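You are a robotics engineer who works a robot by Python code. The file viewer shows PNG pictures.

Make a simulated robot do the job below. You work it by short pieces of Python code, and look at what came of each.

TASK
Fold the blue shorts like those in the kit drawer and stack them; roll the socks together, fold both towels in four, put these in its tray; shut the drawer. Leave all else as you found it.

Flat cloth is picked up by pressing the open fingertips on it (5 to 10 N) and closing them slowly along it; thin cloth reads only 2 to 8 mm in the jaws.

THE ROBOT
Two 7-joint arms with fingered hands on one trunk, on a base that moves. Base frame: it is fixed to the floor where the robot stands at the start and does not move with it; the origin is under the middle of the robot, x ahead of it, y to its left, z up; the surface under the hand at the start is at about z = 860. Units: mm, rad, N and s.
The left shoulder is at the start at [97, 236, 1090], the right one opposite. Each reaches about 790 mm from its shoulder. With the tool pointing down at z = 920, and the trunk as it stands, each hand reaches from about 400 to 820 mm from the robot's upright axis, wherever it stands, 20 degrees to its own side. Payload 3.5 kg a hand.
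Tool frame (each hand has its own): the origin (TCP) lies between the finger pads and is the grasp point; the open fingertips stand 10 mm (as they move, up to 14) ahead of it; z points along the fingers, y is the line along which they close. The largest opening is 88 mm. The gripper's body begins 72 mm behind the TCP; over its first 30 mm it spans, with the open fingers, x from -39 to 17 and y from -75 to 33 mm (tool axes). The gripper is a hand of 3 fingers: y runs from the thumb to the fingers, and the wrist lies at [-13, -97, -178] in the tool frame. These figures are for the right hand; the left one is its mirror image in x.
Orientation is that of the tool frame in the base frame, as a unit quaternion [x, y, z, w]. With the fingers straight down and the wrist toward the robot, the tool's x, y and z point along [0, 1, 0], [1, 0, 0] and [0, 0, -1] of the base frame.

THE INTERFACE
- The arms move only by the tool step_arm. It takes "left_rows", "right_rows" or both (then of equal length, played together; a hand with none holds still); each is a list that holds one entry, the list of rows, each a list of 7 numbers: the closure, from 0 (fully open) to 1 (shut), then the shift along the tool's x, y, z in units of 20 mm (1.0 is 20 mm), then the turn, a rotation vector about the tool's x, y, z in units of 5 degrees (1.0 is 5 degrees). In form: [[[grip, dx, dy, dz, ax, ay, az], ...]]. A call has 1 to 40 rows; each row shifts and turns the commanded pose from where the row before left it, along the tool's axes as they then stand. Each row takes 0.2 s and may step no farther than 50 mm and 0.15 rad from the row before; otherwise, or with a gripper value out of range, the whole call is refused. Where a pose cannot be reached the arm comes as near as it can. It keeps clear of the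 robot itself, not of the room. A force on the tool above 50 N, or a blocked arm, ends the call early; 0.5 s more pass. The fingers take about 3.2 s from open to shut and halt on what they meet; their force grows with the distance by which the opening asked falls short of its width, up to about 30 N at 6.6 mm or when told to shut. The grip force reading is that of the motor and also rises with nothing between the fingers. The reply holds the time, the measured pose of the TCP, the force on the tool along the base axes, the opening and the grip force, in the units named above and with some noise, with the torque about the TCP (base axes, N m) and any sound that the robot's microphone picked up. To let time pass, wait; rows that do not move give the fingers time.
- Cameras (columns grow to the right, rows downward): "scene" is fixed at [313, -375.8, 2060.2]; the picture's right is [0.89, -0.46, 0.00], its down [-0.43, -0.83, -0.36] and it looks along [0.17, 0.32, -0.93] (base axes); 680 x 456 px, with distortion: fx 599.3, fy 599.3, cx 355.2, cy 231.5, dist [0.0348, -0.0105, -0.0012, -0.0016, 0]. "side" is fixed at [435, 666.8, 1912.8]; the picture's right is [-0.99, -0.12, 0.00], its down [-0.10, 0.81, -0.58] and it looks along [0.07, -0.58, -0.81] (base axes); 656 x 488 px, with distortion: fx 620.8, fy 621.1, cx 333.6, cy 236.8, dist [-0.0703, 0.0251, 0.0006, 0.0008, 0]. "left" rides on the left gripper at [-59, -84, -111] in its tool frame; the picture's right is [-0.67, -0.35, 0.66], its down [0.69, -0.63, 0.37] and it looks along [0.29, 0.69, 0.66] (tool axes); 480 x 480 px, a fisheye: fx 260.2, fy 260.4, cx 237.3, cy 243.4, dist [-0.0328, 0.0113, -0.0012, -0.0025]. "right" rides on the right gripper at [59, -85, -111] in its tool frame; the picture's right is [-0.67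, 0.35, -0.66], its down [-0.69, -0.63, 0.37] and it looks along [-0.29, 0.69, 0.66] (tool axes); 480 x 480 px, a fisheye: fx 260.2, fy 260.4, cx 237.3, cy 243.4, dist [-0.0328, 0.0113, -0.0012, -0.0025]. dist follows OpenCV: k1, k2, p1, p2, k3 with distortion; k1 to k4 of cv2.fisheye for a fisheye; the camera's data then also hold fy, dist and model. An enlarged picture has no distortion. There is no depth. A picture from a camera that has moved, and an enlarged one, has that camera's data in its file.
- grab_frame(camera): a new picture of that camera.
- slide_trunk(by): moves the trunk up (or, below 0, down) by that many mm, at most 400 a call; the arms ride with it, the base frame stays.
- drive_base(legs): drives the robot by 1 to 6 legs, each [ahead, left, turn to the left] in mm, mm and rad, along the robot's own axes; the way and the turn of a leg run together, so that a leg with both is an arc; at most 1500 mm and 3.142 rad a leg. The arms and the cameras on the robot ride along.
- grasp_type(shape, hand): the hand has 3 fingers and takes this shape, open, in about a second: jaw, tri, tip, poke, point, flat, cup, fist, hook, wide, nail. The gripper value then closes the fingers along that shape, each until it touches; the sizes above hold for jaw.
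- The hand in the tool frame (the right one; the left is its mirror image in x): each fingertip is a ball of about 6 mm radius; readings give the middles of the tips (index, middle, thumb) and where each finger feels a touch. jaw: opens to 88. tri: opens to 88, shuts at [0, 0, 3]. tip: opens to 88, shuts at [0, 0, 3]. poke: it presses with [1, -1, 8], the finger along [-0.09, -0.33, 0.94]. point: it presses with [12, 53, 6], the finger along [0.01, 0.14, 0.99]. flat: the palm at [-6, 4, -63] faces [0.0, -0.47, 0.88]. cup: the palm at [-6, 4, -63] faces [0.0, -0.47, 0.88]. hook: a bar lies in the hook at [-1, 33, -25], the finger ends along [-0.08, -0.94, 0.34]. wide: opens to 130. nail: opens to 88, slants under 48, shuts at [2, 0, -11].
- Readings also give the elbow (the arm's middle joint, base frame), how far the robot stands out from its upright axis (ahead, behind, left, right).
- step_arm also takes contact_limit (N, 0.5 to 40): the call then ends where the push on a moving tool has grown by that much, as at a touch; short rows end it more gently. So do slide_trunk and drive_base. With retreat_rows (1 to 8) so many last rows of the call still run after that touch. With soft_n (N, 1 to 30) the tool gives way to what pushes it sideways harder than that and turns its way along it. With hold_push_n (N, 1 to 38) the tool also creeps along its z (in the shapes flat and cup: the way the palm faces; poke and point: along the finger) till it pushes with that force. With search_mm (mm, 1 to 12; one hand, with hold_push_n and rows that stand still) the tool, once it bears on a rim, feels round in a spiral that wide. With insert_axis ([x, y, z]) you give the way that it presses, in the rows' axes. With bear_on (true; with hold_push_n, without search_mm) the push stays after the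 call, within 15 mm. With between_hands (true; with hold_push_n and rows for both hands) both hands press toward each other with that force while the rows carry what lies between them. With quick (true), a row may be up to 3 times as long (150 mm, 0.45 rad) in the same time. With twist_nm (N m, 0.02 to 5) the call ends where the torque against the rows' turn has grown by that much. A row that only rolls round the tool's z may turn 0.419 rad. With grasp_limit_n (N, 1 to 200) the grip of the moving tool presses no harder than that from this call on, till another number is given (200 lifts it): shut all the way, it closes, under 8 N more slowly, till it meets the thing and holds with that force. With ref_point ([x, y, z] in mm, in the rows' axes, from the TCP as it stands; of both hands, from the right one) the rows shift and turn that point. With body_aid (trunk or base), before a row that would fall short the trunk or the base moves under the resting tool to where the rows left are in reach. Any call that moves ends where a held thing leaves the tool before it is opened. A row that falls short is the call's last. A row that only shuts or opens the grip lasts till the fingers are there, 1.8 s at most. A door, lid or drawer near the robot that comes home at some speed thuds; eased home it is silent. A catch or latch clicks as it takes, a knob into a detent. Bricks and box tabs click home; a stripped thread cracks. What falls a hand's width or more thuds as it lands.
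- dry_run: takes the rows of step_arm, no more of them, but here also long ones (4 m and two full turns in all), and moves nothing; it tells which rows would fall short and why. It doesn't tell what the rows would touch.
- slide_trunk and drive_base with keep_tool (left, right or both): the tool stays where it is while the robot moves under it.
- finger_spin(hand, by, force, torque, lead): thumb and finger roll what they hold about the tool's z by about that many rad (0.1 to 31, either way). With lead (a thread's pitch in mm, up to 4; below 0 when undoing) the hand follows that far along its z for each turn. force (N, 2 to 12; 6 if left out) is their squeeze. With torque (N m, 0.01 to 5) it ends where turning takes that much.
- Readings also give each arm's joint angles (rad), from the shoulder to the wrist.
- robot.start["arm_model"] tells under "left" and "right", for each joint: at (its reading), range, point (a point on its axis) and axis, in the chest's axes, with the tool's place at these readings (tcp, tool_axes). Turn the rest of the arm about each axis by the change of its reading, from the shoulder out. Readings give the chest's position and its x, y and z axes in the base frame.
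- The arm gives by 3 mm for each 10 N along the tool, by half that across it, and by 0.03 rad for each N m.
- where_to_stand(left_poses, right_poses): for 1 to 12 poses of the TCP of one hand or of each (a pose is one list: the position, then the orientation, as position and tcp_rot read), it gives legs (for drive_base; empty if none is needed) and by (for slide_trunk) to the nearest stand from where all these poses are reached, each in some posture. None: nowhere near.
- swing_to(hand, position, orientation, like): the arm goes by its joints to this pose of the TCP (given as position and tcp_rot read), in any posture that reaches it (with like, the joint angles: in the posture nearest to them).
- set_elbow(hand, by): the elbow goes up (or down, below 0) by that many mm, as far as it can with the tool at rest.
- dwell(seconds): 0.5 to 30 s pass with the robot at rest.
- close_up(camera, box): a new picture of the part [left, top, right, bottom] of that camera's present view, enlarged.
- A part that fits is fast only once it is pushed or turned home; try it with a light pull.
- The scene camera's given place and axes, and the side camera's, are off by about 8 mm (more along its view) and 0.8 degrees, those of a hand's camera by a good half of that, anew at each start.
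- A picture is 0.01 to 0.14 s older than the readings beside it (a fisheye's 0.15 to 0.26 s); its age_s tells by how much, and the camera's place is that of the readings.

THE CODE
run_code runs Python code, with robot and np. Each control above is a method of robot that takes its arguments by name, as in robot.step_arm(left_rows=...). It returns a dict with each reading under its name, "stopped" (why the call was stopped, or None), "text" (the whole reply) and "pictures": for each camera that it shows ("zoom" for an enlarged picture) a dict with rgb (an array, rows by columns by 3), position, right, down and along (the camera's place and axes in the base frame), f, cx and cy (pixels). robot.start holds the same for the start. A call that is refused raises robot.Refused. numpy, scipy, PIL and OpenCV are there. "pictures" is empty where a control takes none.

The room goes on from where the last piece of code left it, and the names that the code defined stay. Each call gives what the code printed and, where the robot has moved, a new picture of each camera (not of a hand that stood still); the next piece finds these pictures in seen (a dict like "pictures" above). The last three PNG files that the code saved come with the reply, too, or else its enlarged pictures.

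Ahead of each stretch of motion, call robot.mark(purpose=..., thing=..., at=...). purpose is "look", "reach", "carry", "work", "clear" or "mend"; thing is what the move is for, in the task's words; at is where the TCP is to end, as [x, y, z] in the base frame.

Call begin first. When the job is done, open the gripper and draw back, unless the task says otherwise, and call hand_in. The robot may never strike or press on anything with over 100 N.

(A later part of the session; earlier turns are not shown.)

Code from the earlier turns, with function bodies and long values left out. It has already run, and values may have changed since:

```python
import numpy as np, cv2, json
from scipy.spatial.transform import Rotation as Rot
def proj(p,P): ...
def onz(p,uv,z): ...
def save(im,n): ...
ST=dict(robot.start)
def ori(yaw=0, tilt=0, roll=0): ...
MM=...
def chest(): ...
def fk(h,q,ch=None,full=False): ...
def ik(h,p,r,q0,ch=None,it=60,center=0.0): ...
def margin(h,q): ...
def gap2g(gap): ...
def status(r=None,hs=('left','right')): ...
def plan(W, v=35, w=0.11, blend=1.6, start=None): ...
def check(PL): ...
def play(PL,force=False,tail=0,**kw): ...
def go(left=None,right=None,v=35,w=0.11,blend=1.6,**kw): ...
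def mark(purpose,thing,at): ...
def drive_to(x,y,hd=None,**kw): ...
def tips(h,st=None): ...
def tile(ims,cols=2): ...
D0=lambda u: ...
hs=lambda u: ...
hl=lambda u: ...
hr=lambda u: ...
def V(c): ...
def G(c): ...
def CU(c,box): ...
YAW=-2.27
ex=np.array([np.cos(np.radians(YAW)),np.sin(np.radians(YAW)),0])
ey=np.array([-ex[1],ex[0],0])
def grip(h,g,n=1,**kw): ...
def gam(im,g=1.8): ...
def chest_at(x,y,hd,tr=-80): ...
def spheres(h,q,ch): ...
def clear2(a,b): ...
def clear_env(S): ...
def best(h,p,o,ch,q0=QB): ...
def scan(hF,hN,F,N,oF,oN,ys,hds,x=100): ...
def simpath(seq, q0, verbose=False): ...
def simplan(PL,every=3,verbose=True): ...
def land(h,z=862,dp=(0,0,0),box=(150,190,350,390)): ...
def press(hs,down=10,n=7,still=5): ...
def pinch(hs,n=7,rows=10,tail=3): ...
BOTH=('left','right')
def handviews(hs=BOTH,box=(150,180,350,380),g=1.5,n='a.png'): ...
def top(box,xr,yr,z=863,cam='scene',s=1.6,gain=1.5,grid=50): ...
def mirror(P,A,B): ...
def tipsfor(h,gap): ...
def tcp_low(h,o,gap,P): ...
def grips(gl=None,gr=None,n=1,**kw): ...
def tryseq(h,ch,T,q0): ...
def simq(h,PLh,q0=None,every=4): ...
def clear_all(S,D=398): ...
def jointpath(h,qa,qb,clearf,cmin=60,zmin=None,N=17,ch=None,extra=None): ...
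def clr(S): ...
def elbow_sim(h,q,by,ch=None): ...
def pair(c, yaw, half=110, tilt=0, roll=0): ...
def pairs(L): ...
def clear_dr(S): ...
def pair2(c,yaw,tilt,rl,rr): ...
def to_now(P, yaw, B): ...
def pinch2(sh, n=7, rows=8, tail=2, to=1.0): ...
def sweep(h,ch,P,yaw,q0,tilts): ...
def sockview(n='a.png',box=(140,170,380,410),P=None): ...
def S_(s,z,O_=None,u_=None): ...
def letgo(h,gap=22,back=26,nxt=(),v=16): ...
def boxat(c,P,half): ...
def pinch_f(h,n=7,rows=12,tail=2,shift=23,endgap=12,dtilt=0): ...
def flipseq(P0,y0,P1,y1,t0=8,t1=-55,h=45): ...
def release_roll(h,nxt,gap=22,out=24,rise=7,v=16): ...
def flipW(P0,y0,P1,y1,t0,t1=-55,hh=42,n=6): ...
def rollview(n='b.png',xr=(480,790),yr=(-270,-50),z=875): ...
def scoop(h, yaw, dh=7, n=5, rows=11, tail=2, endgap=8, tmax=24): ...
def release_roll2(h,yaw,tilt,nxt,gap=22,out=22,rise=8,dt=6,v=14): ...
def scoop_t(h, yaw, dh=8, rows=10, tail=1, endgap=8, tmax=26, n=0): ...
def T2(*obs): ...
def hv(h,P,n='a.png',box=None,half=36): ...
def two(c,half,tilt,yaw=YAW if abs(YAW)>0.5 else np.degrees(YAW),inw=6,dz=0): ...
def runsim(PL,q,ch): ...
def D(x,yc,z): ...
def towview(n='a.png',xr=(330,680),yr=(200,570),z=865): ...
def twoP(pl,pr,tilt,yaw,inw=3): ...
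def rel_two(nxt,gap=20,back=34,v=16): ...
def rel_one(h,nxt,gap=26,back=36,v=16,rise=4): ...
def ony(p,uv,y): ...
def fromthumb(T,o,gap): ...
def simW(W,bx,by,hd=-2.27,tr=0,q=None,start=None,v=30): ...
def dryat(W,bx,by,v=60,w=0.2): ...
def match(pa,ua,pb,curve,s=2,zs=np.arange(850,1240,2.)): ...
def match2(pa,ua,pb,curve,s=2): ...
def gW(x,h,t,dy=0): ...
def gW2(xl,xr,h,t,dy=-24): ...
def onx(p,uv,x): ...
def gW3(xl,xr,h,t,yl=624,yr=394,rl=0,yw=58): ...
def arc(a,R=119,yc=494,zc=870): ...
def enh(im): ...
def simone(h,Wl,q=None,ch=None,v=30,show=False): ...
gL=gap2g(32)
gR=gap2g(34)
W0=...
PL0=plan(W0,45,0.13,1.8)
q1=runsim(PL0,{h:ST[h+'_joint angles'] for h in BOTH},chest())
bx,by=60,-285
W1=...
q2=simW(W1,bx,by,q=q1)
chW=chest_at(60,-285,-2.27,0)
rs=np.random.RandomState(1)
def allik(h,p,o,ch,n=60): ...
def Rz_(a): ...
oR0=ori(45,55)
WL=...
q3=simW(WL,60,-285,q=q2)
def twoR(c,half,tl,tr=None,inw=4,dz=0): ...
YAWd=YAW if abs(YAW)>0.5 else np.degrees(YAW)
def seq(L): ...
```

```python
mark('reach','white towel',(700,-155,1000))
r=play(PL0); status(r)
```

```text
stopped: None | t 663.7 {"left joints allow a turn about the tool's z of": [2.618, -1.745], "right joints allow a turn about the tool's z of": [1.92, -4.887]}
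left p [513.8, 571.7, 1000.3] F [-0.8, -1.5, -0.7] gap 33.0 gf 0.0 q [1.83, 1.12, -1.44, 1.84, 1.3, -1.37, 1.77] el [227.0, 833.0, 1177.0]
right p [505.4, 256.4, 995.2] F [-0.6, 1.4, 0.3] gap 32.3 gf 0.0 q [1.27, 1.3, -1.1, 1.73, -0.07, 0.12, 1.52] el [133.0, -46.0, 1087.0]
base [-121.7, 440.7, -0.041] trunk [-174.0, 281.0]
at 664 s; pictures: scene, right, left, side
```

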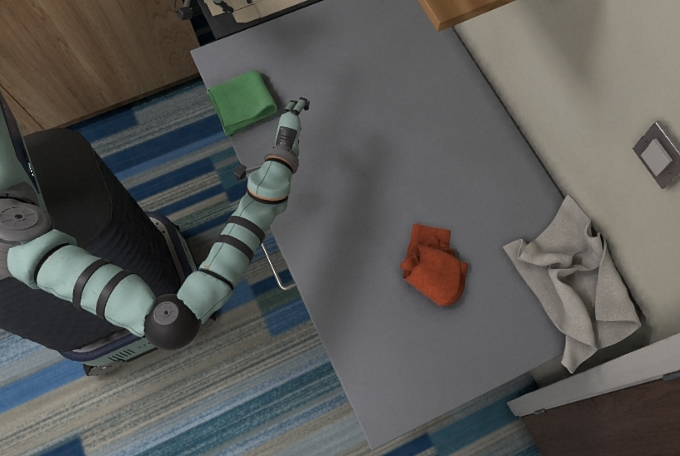

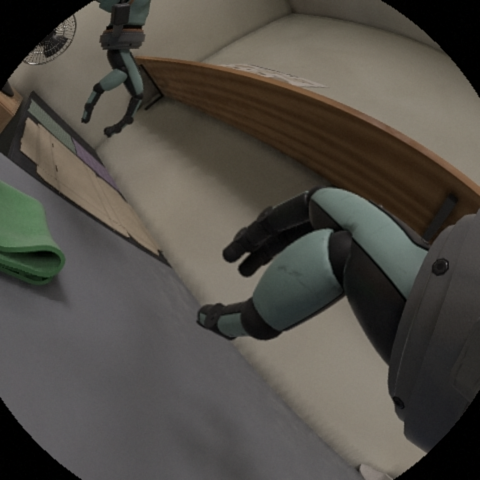

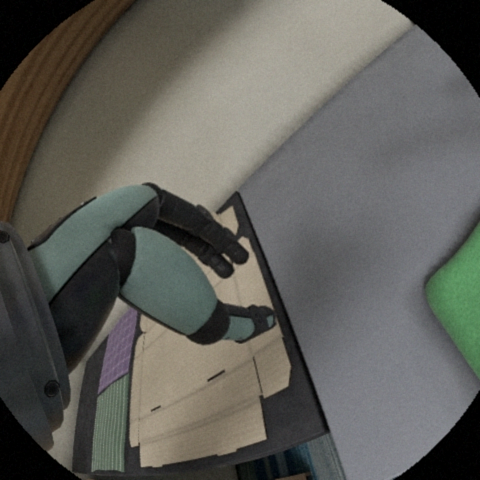

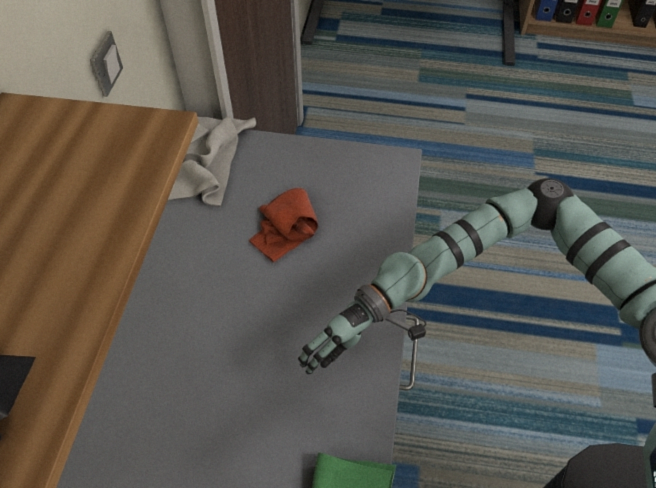

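```python
z=CU('scene',[120,190,300,390]); save(np.clip(z['rgb']*1.8,0,255).astype(np.uint8),'a.png')
p=seen['scene']
for zz in (0,100,250,350): print(zz,onz(p,(208,303),zz).round(),onz(p,(160,220),zz).round(),onz(p,(214,318),zz).round())
print([k for k in ST if 'stand' in k],ST['stands out'])
print(ST['text'][-600:] if 'text' in ST else '')
```

```text
0 [ 98. 327.   0.] [ 63. 700.   0.] [ 96. 268.   0.]
100 [108. 293. 100.] [ 75. 648. 100.] [106. 236. 100.]
250 [124. 242. 250.] [ 94. 569. 250.] [122. 190. 250.]
350 [135. 208. 350.] [106. 517. 350.] [133. 158. 350.]
['stands out'] [680.0, 250.0, 470.0, 540.0]
tcp_rot: [0.707, 0.707, -0.001, -0.001]
right_ft_force: [0.0, 0.0, 0.0]
right_torque: [0.0, 0.0, 0.0]
right_finger_gap: 87.7
right_grasp_force: 0.1
right_shape: jaw
right_fingertips: [[5.6, 48.4, 1.6], [-8.3, 50.3, 3.0], [0.3, -50.6, 1.2]]
right_joint angles: [2.058, 1.072, -1.319, 1.902, -2.304, 1.756, -2.368]
right_elbow: [334.0, -379.0, 1221.0]
trunk travel left (down, up): [-167.0, 287.0]
robot x, y, heading: [-2.6, 0.2, 0.003]
stands out: [600.0, 230.0, 570.0, 440.0]
chest position: [39.2, 0.7, 1086.1]
chest axes: [[0.9756, -0.0001, -0.2198], [0.0, 1.0, -0.0007], [0.2198, 0.0006, 0.9756]]
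at 664 s; pictures: a.png
```

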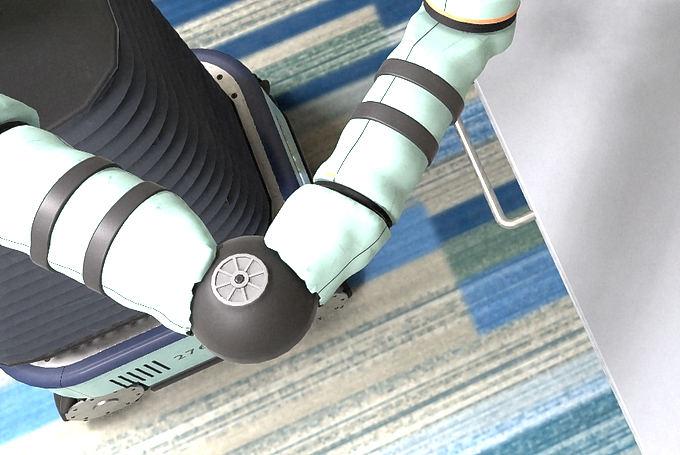

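```python
mark('reach','white towel',(696,-154,1000))
r=drive_to(60,-285,np.radians(YAWd)); status(r)
for c in ('left','right','scene','side'): seen[c]=G(c)
save(tile([cv2.resize(gam(seen[h]['rgb']),None,fx=1.5,fy=1.5,interpolation=cv2.INTER_CUBIC) for h in BOTH],2),'a.png')
save(np.clip(CU('scene',[440,165,660,395])['rgb']*1.35,0,255).astype(np.uint8),'b.png')
```

```text
stopped: None | t 667.8 {}
left p [696.5, -137.5, 999.9] F [1.0, -0.9, -1.2] gap 33.0 gf 0.1 q [1.83, 1.12, -1.44, 1.84, 1.3, -1.37, 1.77] el [406.0, 119.0, 1176.0]
right p [691.0, -453.0, 995.8] F [-0.5, 0.1, -0.3] gap 32.3 gf 0.2 q [1.27, 1.3, -1.1, 1.74, -0.07, 0.12, 1.52] el [323.0, -762.0, 1087.0]
base [62.0, -275.5, -0.028] trunk [-173.0, 281.0]
at 668 s; pictures: scene, right, left, side, a.png, b.png
```

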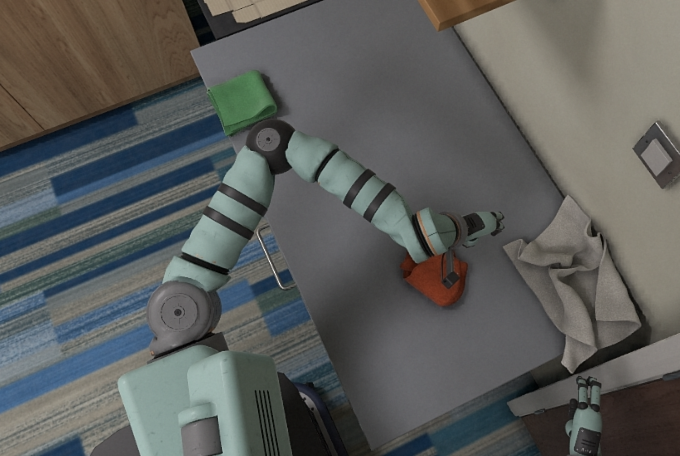

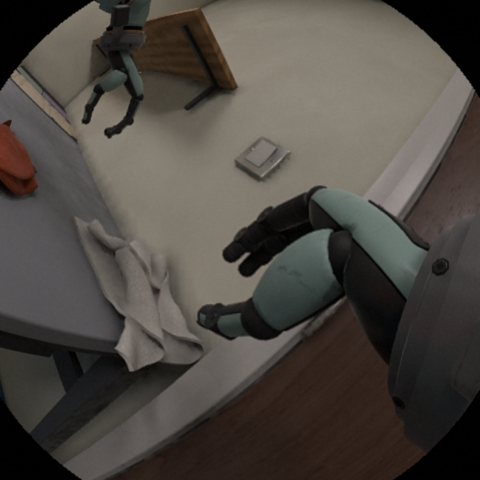

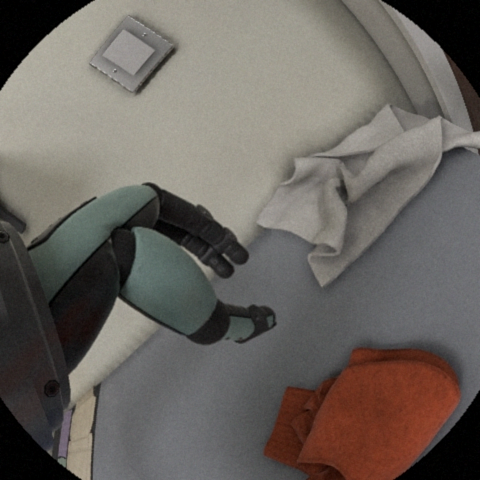

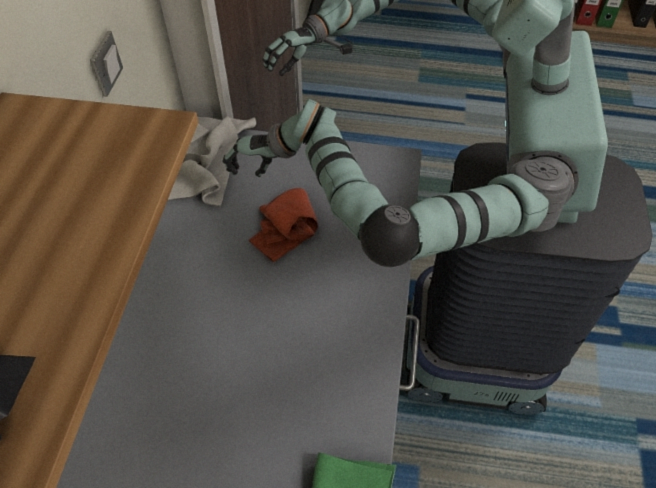

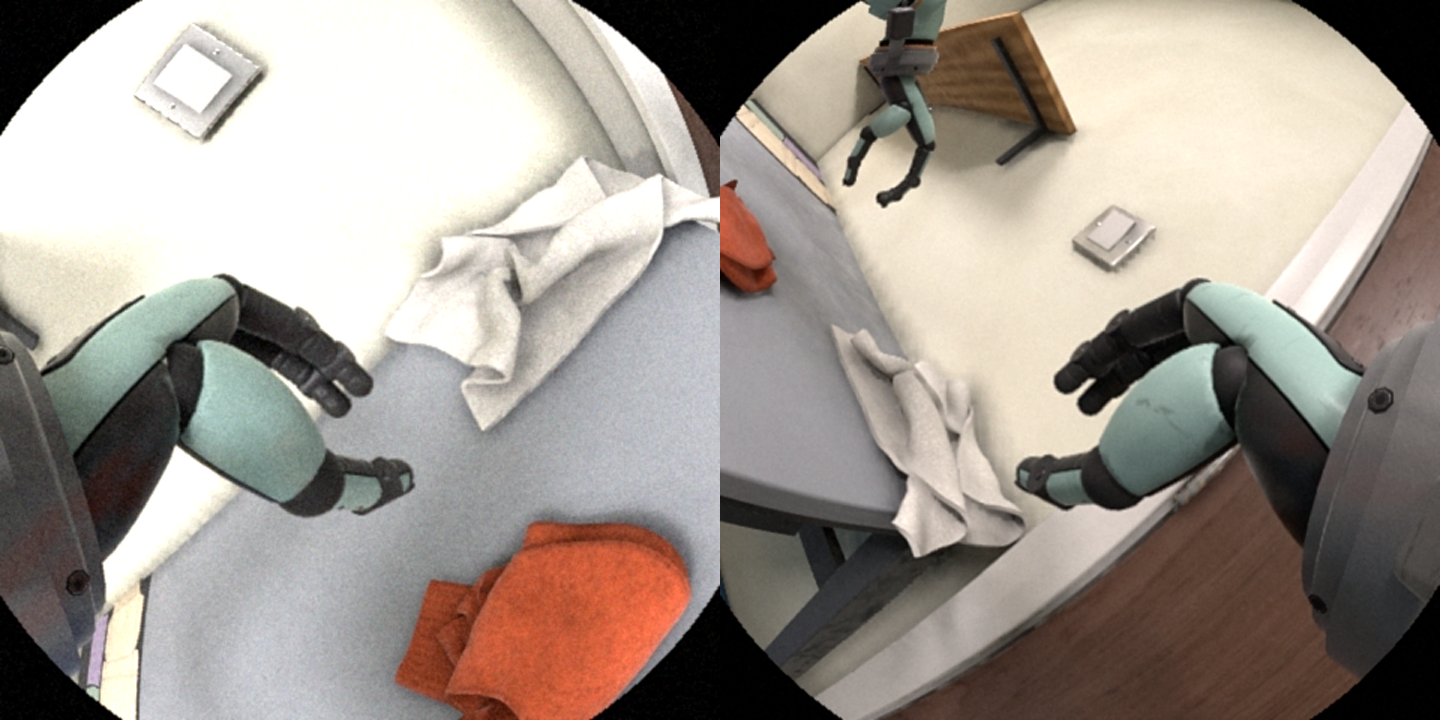

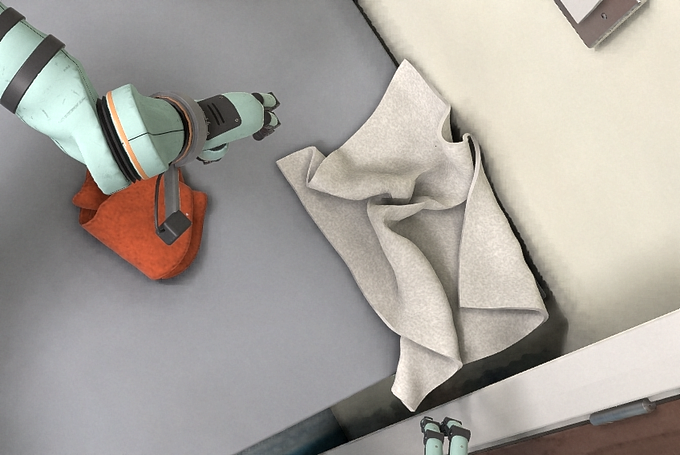

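```python
zl=CU('left',[285,215,375,305]); zr=CU('right',[90,295,190,395]); zs=CU('scene',[545,325,615,385]); zs2=CU('scene',[495,225,555,275])
up=lambda z,g=1.5: cv2.resize(np.clip(z['rgb']*g,0,255).astype(np.uint8),None,fx=1.5,fy=1.5,interpolation=cv2.INTER_CUBIC)
save(tile([up(zl),up(zr)],2),'a.png'); save(tile([up(zs2,1.3)[:,150:870],up(zs,1.3)[:,150:870]],2),'b.png')
zl2=CU('left',[400,90,480,170]); zd=CU('side',[215,105,275,150]); save(tile([up(zl2),up(zd)],2),'c.png')
print(zl['rgb'].shape,zs['rgb'].shape,zd['rgb'].shape)
```

```text
(480, 480, 3) (455, 680, 3) (489, 656, 3)
at 668 s; pictures: a.png, b.png, c.png
```

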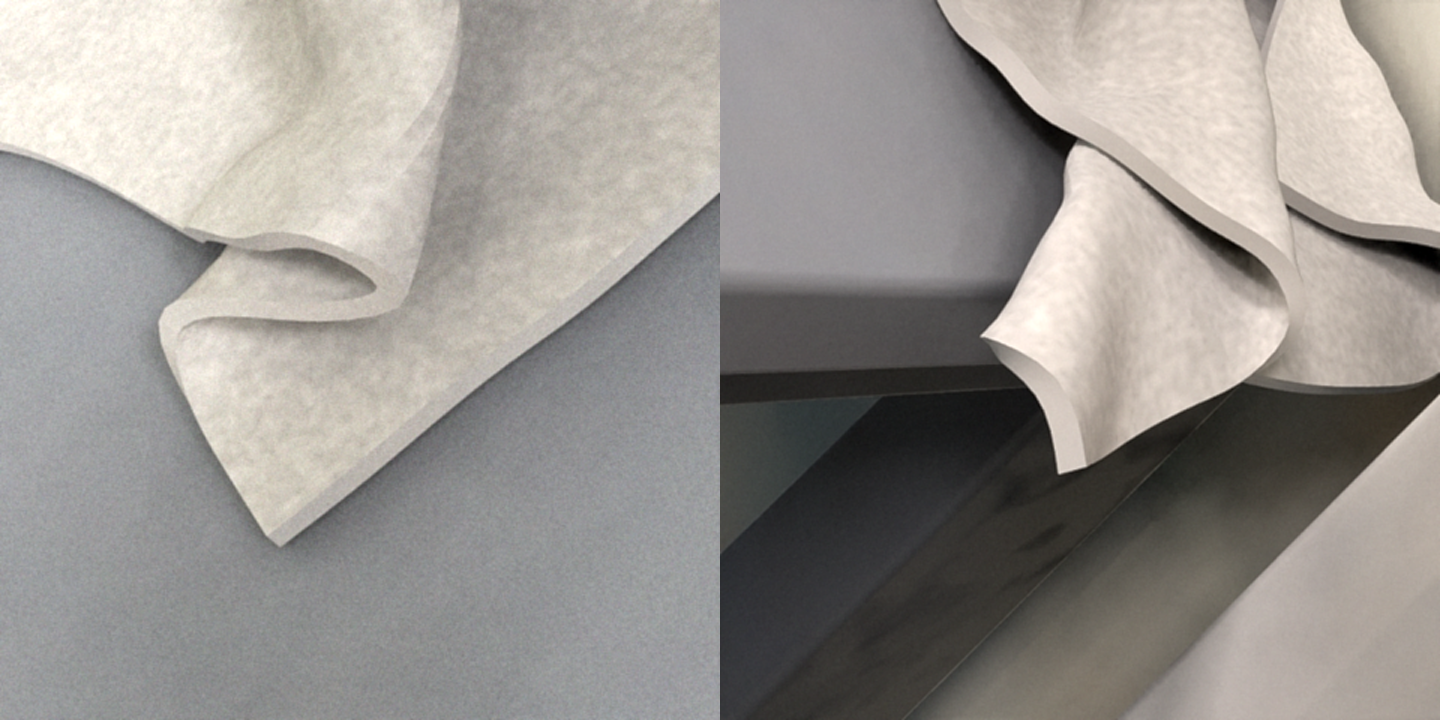

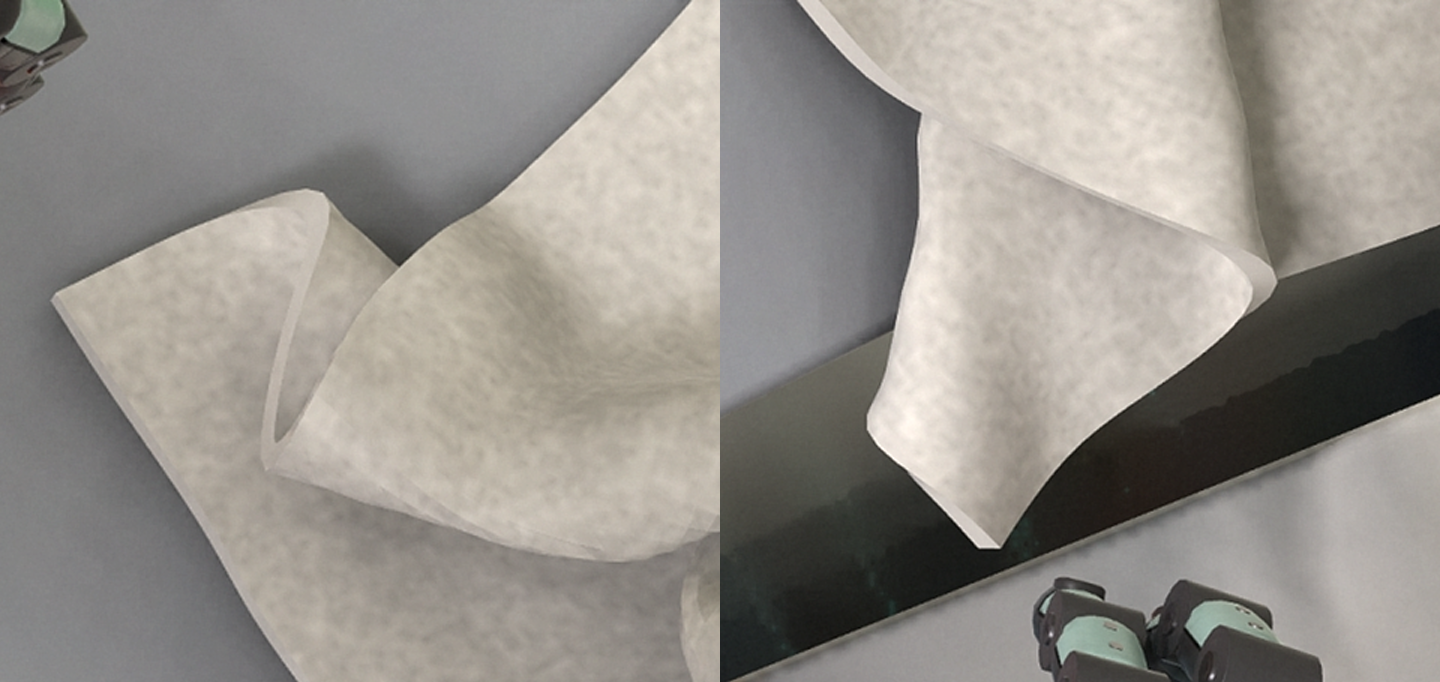

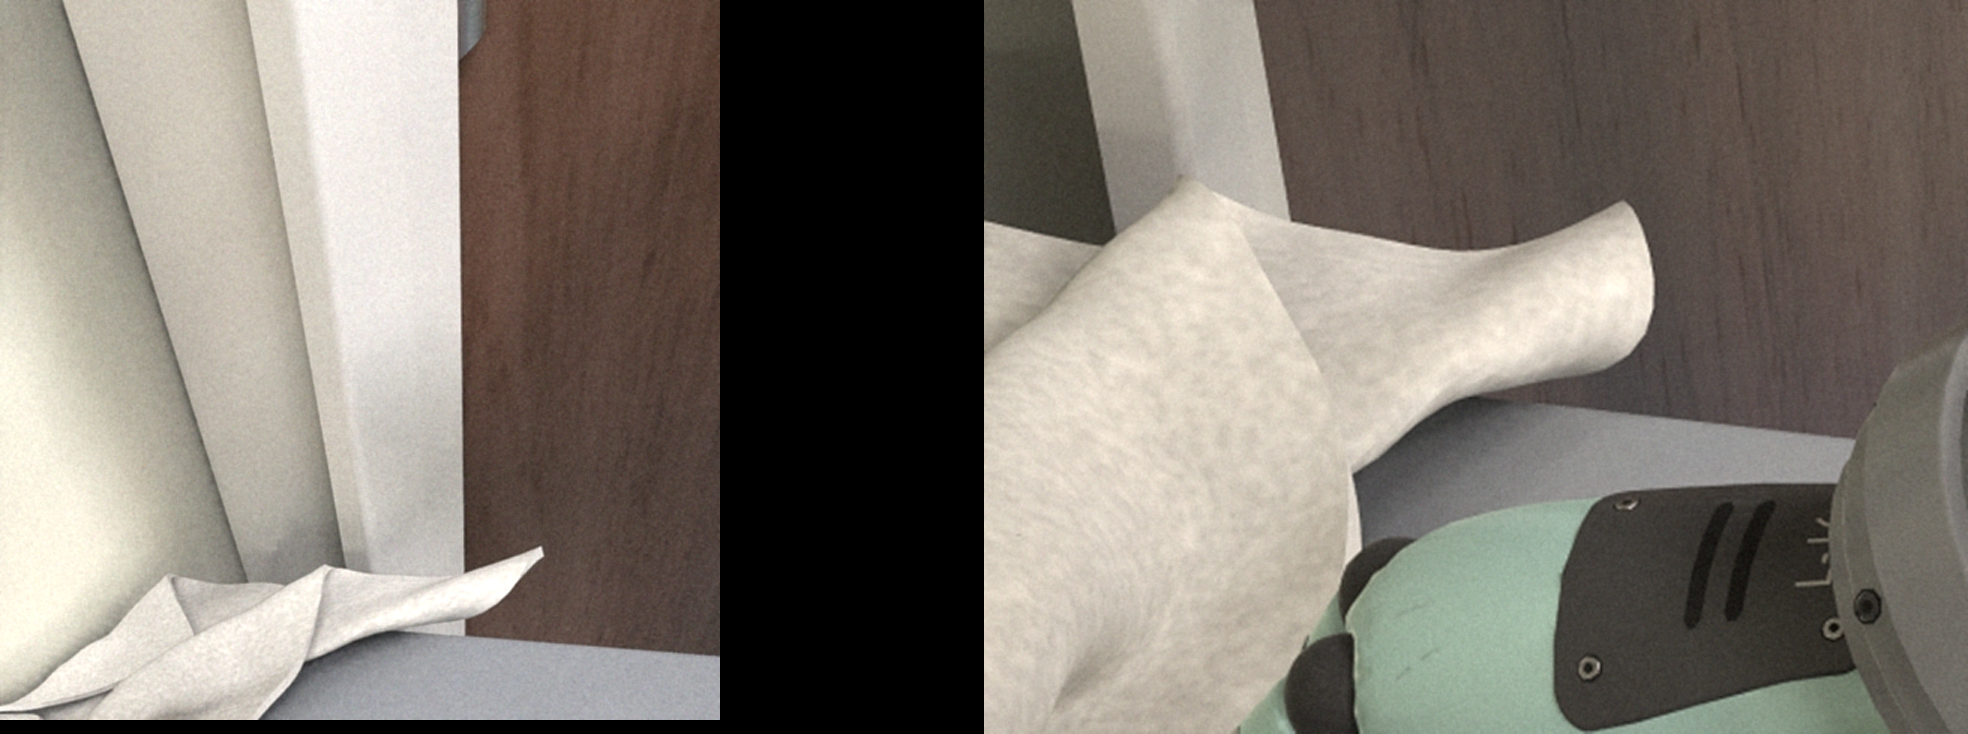

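```python
S=1.5
print('FRtip',T2((zr,(365,467),S),(zs,(430,547),S)),T2((zr,(365,467),S),(zl2,(541,548),S)),T2((zr,(365,467),S),(zd,(640,202),S)))
print('FRtip low',T2((zr,(339,474),S),(zs,(409,547),S)))
print('fold',T2((zr,(263,338),S),(zs,(298,425),S)))
print('apex',T2((zr,(580,300),S),(zs,(707,282),S)))
print('FL',T2((zl,(272,532),S),(zs2,(207,293),S)),onz(zl,np.array((280,546))/S,860.5),onz(zl,np.array((720,195))/S,860.5),onz(zl,np.array((500,372))/S,860.5))
print('Cb',T2((zl,(163,320),S),(zs2,(468,192),S)),onz(zl,np.array((200,420))/S,864))
print('pleat',T2((zl,(402,306),S),(zs2,(416,470),S)))
print('desk edge',onz(zr,np.array((100,292))/S,857),onz(zr,np.array((270,298))/S,857),onz(zs,np.array((300,350))/S,858))
```

```text
FRtip (array([ 749.3, -429.2,  867.3]), [1.7, 1.7]) (array([ 753.5, -425. ,  862. ]), [1.0, 1.0]) (array([ 752. , -426.2,  864.3]), [0.0, 0.0])
FRtip low (array([ 747.2, -427.7,  864.3]), [1.7, 1.7])
fold (array([ 741.6, -402. ,  866.1]), [1.5, 1.5])
apex (array([ 810. , -412. ,  882.6]), [3.7, 3.7])
FL (array([ 772.2, -145.6,  865.6]), [2.1, 2.1]) [ 773.41660408 -142.0762378   860.5       ] [ 773.29962328 -223.43016172  860.5       ] [ 773.14114058 -184.51817926  860.5       ]
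Cb (array([ 812.5, -152.5,  875.9]), [1.9, 1.9]) [ 801.24217357 -143.50023775  864.        ]
pleat (array([ 783.2, -184.4,  872.2]), [3.4, 3.4])
desk edge [ 722.98571039 -383.44345319  857.        ] [ 757.57766707 -385.49549835  857.        ] [ 753.23047484 -392.78874322  858.        ]
at 668 s; pictures: none, as the robot has not moved
```

```python
def fromfing(F,o,gap): return np.array(F,float)-o.apply([0,gap/2+6,3])
gL=gap2g(27); gR=gap2g(32); oL=ori(0,7); oR=ori(45,62); a45=np.array([.7071,.7071,0]); GRp=np.array([760,-413,865.])
mark('reach','white towel',fromfing((788,-157,886),oL,27))
r=go(left=[(fromfing((780,-155,925),oL,27),oL,gL),(fromfing((788,-157,886),oL,27),oL,gL)],
     right=[(GRp-a45*55+[0,0,22],ori(45,60),gR),(GRp-a45*36,oR,gR)],v=26,tail=1); status(r)
print(tips('left').round(1),tips('right').round(1))
zl=CU('left',[190,200,370,380]); zr=CU('right',[110,190,290,370]); save(tile([up(zl,1.6),up(zr,1.6)],2),'a.png')
zs=CU('scene',[490,215,630,390]); save(up(zs,1.3),'b.png')
```

```text
stopped: None | t 670.5 {"left joints allow a turn about the tool's z of": [1.396, -1.222], "right joints allow a turn about the tool's z of": [4.014, -4.189]}
left p [768.4, -157.5, 886.8] F [1.9, 0.4, 1.2] gap 27.2 gf 0.2 q [1.66, 0.82, -1.46, 1.34, 1.24, -1.14, 1.51] el [447.0, 56.0, 1108.0]
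right p [734.3, -440.0, 864.7] F [-0.6, 2.1, 1.2] gap 31.3 gf 0.0 q [0.82, 0.72, -0.6, 1.23, -0.26, 0.55, 0.9] el [326.0, -677.0, 910.0]
base [62.0, -275.4, -0.028] trunk [-173.0, 281.0]
[[ 786.8 -162.1  885.9]
 [ 787.4 -148.   886. ]
 [ 748.5 -156.2  882.1]] [[ 741.  -426.3  882. ]
 [ 750.1 -437.6  882.8]
 [ 727.8 -446.3  844.6]]
at 671 s; pictures: scene, right, left, side, a.png, b.png
```

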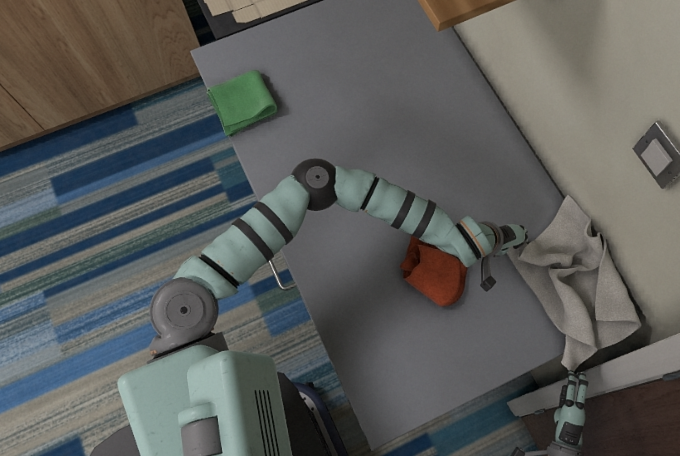

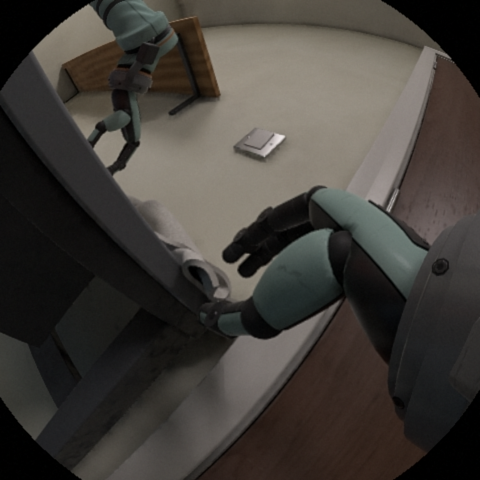

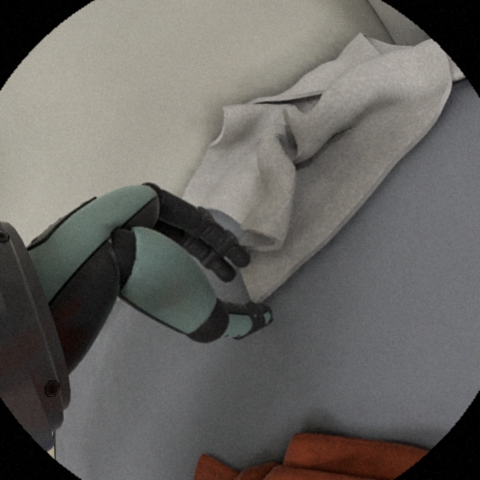

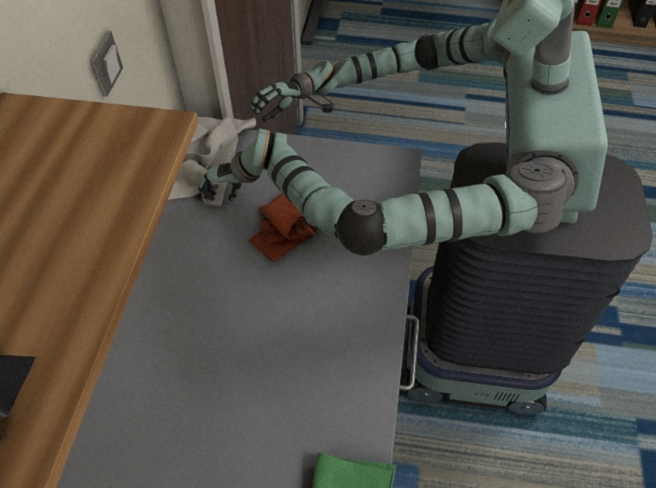

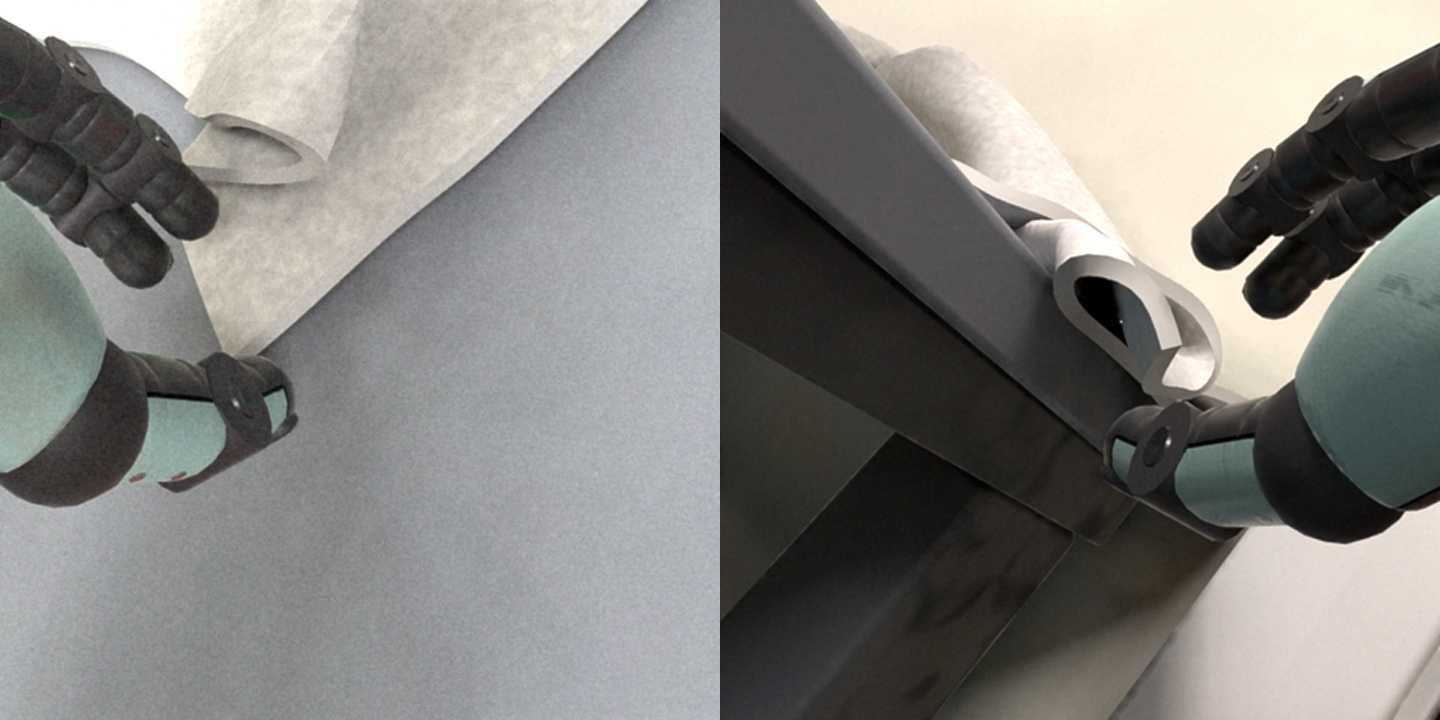

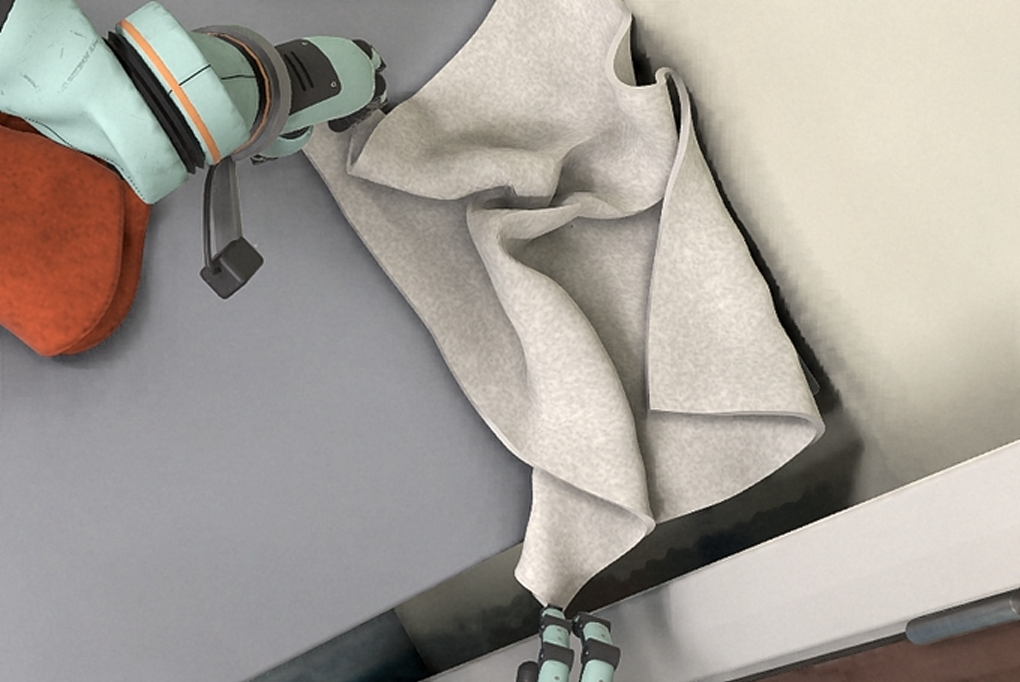

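```python
zr=CU('right',[165,245,245,325]); zl=CU('left',[215,215,315,315])
def dots(z,pts,g=1.6,s=1.5,cols=None):
    im=np.ascontiguousarray(cv2.resize(np.clip(z['rgb']*g,0,255).astype(np.uint8),None,fx=s,fy=s,interpolation=cv2.INTER_CUBIC))
    for i,u in enumerate(proj(z,np.array(pts,float))):
        if u[0]>-900:
            c=(int(u[0]*s),int(u[1]*s)); cv2.drawMarker(im,c,(255,0,0),cv2.MARKER_CROSS,12,1); cv2.putText(im,str(i),(c[0]+5,c[1]-5),0,0.5,(255,255,0),1)
    return im
pr=[(751,-427,865),(742,-402,866),(760,-413,865),(760,-413,855),(760,-403,855),(760,-387,858),(810,-412,880),(780,-416,862)]
pl=[(773,-143,861),(773,-157,861),(801,-162,864),(801,-148,864),(783,-184,874),(798,-168,874),(773,-200,861)]
save(tile([dots(zl,pl),dots(zr,pr)],2),'a.png')
```

```text
at 671 s; pictures: a.png
```

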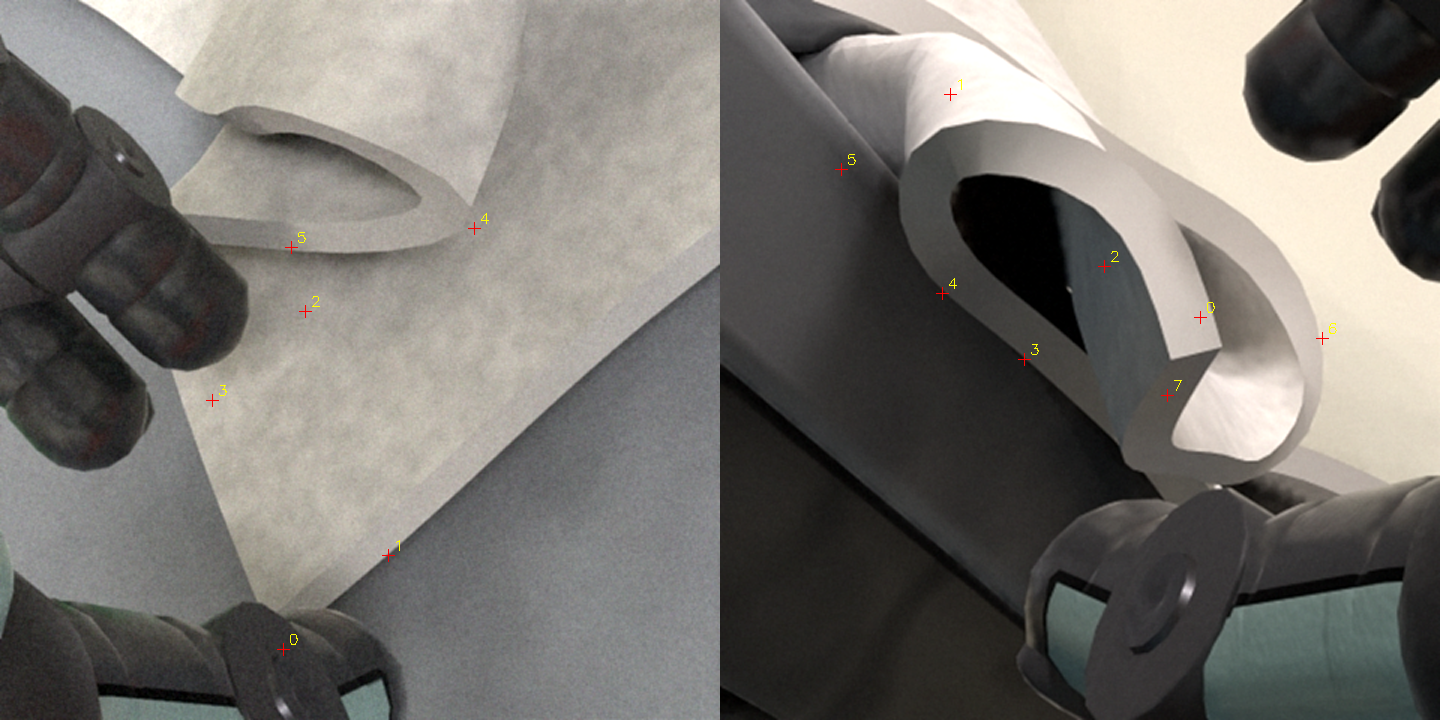

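```python
oR=ori(70,62); GRp=np.array([761,-415.5,865.2])
mark('reach','white towel',GRp)
r=go(left=[(fromfing((792,-159.5,874.5),oL,27),oL,gL),(fromfing((801,-159.5,873),oL,27),oL,gL)],
     right=[(np.array([750,-438,865.]),ori(62,62),gR),(GRp,oR,gR)],v=10,w=0.08,tail=1); status(r)
print(tips('left').round(1),tips('right').round(1)); print([ (k,v) for k,v in ST.items() if 'touch' in k])
zr=CU('right',[165,225,285,345]); zl=CU('left',[205,205,325,325]); save(tile([up(zl,1.6),up(zr,1.6)],2),'a.png')
save(up(CU('scene',[545,325,615,385]),1.3),'b.png')
```

```text
DRY: ['right hand would fall short: row 6, 7 (row 6: the arm is stretched; short by 4.0 mm and 0.017 rad; the last pose is in reach with the trunk moved by -100.0 mm; with body_aid the robot looks for a place from which the rows are in reach)']
Traceback (most recent call last):
  File "code277", line 3, in <module>
    r=go(left=[(fromfing((792,-159.5,874.5),oL,27),oL,gL),(fromfing((801,-159.5,873),oL,27),oL,gL)],
  File "code10", line 53, in go
    return play(plan(W,v,w,blend),**kw)
  File "code10", line 42, in play
    if not force: raise RuntimeError('would fall short')
                  ^^^^^^^^^^^^^^^^^^^^^^^^^^^^^^^^^^^^^^
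RuntimeError: would fall short
at 671 s; pictures: scene, side
```

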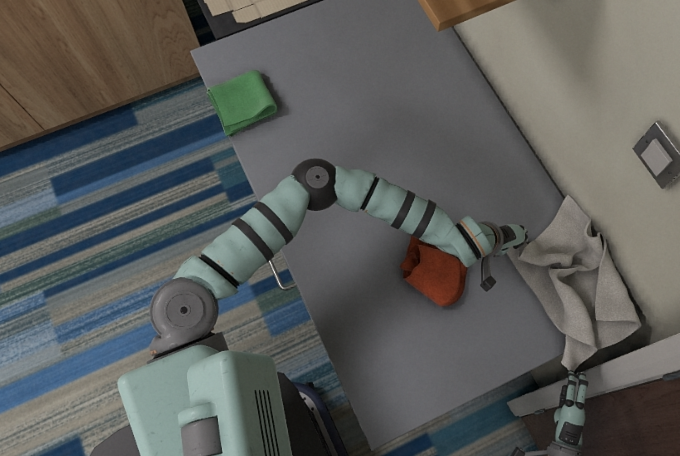

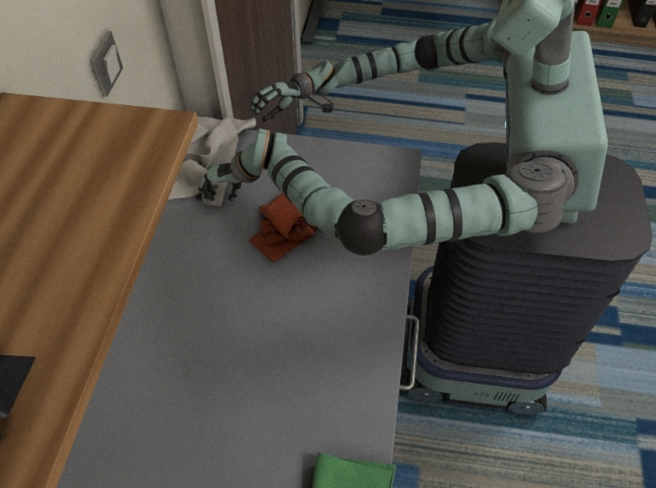

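```python
oR=ori(59,61); GRp=np.array([761.5,-413,864])-oR.apply([0,0,3])
Wg={'left':[(fromfing((792,-159.5,874.5),oL,27),oL,gL),(fromfing((801,-159.5,873),oL,27),oL,gL)],'right':[(np.array([746,-434,865.]),ori(54,61),gR),(GRp,oR,gR)]}
WL={'left':[((785,-158,920),ori(0,24),1),((778,-145,1000),ori(-2,38),1),((768,-125,1110),ori(-4,55),1),((745,-108,1245),ori(-5,68),1)],
    'right':[((755,-420,920),ori(50,60)*Rz_(-30),1),((750,-426,1000),ori(35,62)*Rz_(-95),1),((748,-430,1110),ori(20,68)*Rz_(-155),1),((733,-434,1245),ori(2,75)*Rz_(-180),1)]}
print(check(plan({h:Wg[h]+WL[h] for h in BOTH},30,0.14)))
mark('reach','white towel',GRp)
r=go(**Wg,v=10,w=0.08,tail=1); status(r)
print(tips('left').round(1),tips('right').round(1)); print([ (k,v) for k,v in ST.items() if 'touch' in k])
zr=CU('right',[165,225,285,345]); zl=CU('left',[205,205,325,325]); save(tile([up(zl,1.6),up(zr,1.6)],2),'a.png')
save(up(CU('scene',[545,325,615,385]),1.3),'b.png')
```

```text
['every row is in reach']
stopped: None | t 672.8 {"left joints allow a turn about the tool's z of": [1.222, -1.222], "right joints allow a turn about the tool's z of": [2.967, -0.175]}
left p [781.3, -161.1, 873.5] F [1.2, 2.4, -0.3] gap 27.2 gf 0.0 q [1.66, 0.77, -1.49, 1.25, 1.24, -1.08, 1.46] el [452.0, 43.0, 1101.0]
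right p [760.5, -415.5, 865.1] F [-1.2, 0.8, 0.0] gap 31.3 gf 0.1 q [1.1, 0.61, -0.79, 0.74, -0.4, 1.05, 0.86] el [389.0, -627.0, 950.0]
base [62.0, -275.4, -0.028] trunk [-173.0, 281.0]
[[ 799.6 -165.8  872.5]
 [ 800.4 -151.8  872.6]
 [ 761.4 -159.6  868.8]] [[ 763.9 -400.5  882.3]
 [ 775.4 -409.3  883. ]
 [ 755.5 -423.2  845.1]]
[('left_touch', [None, None, [-0.5, -33.0, 9.2]]), ('right_touch', [None, None, [4.5, -31.9, 10.1]])]
at 673 s; pictures: scene, right, left, side, a.png, b.png
```

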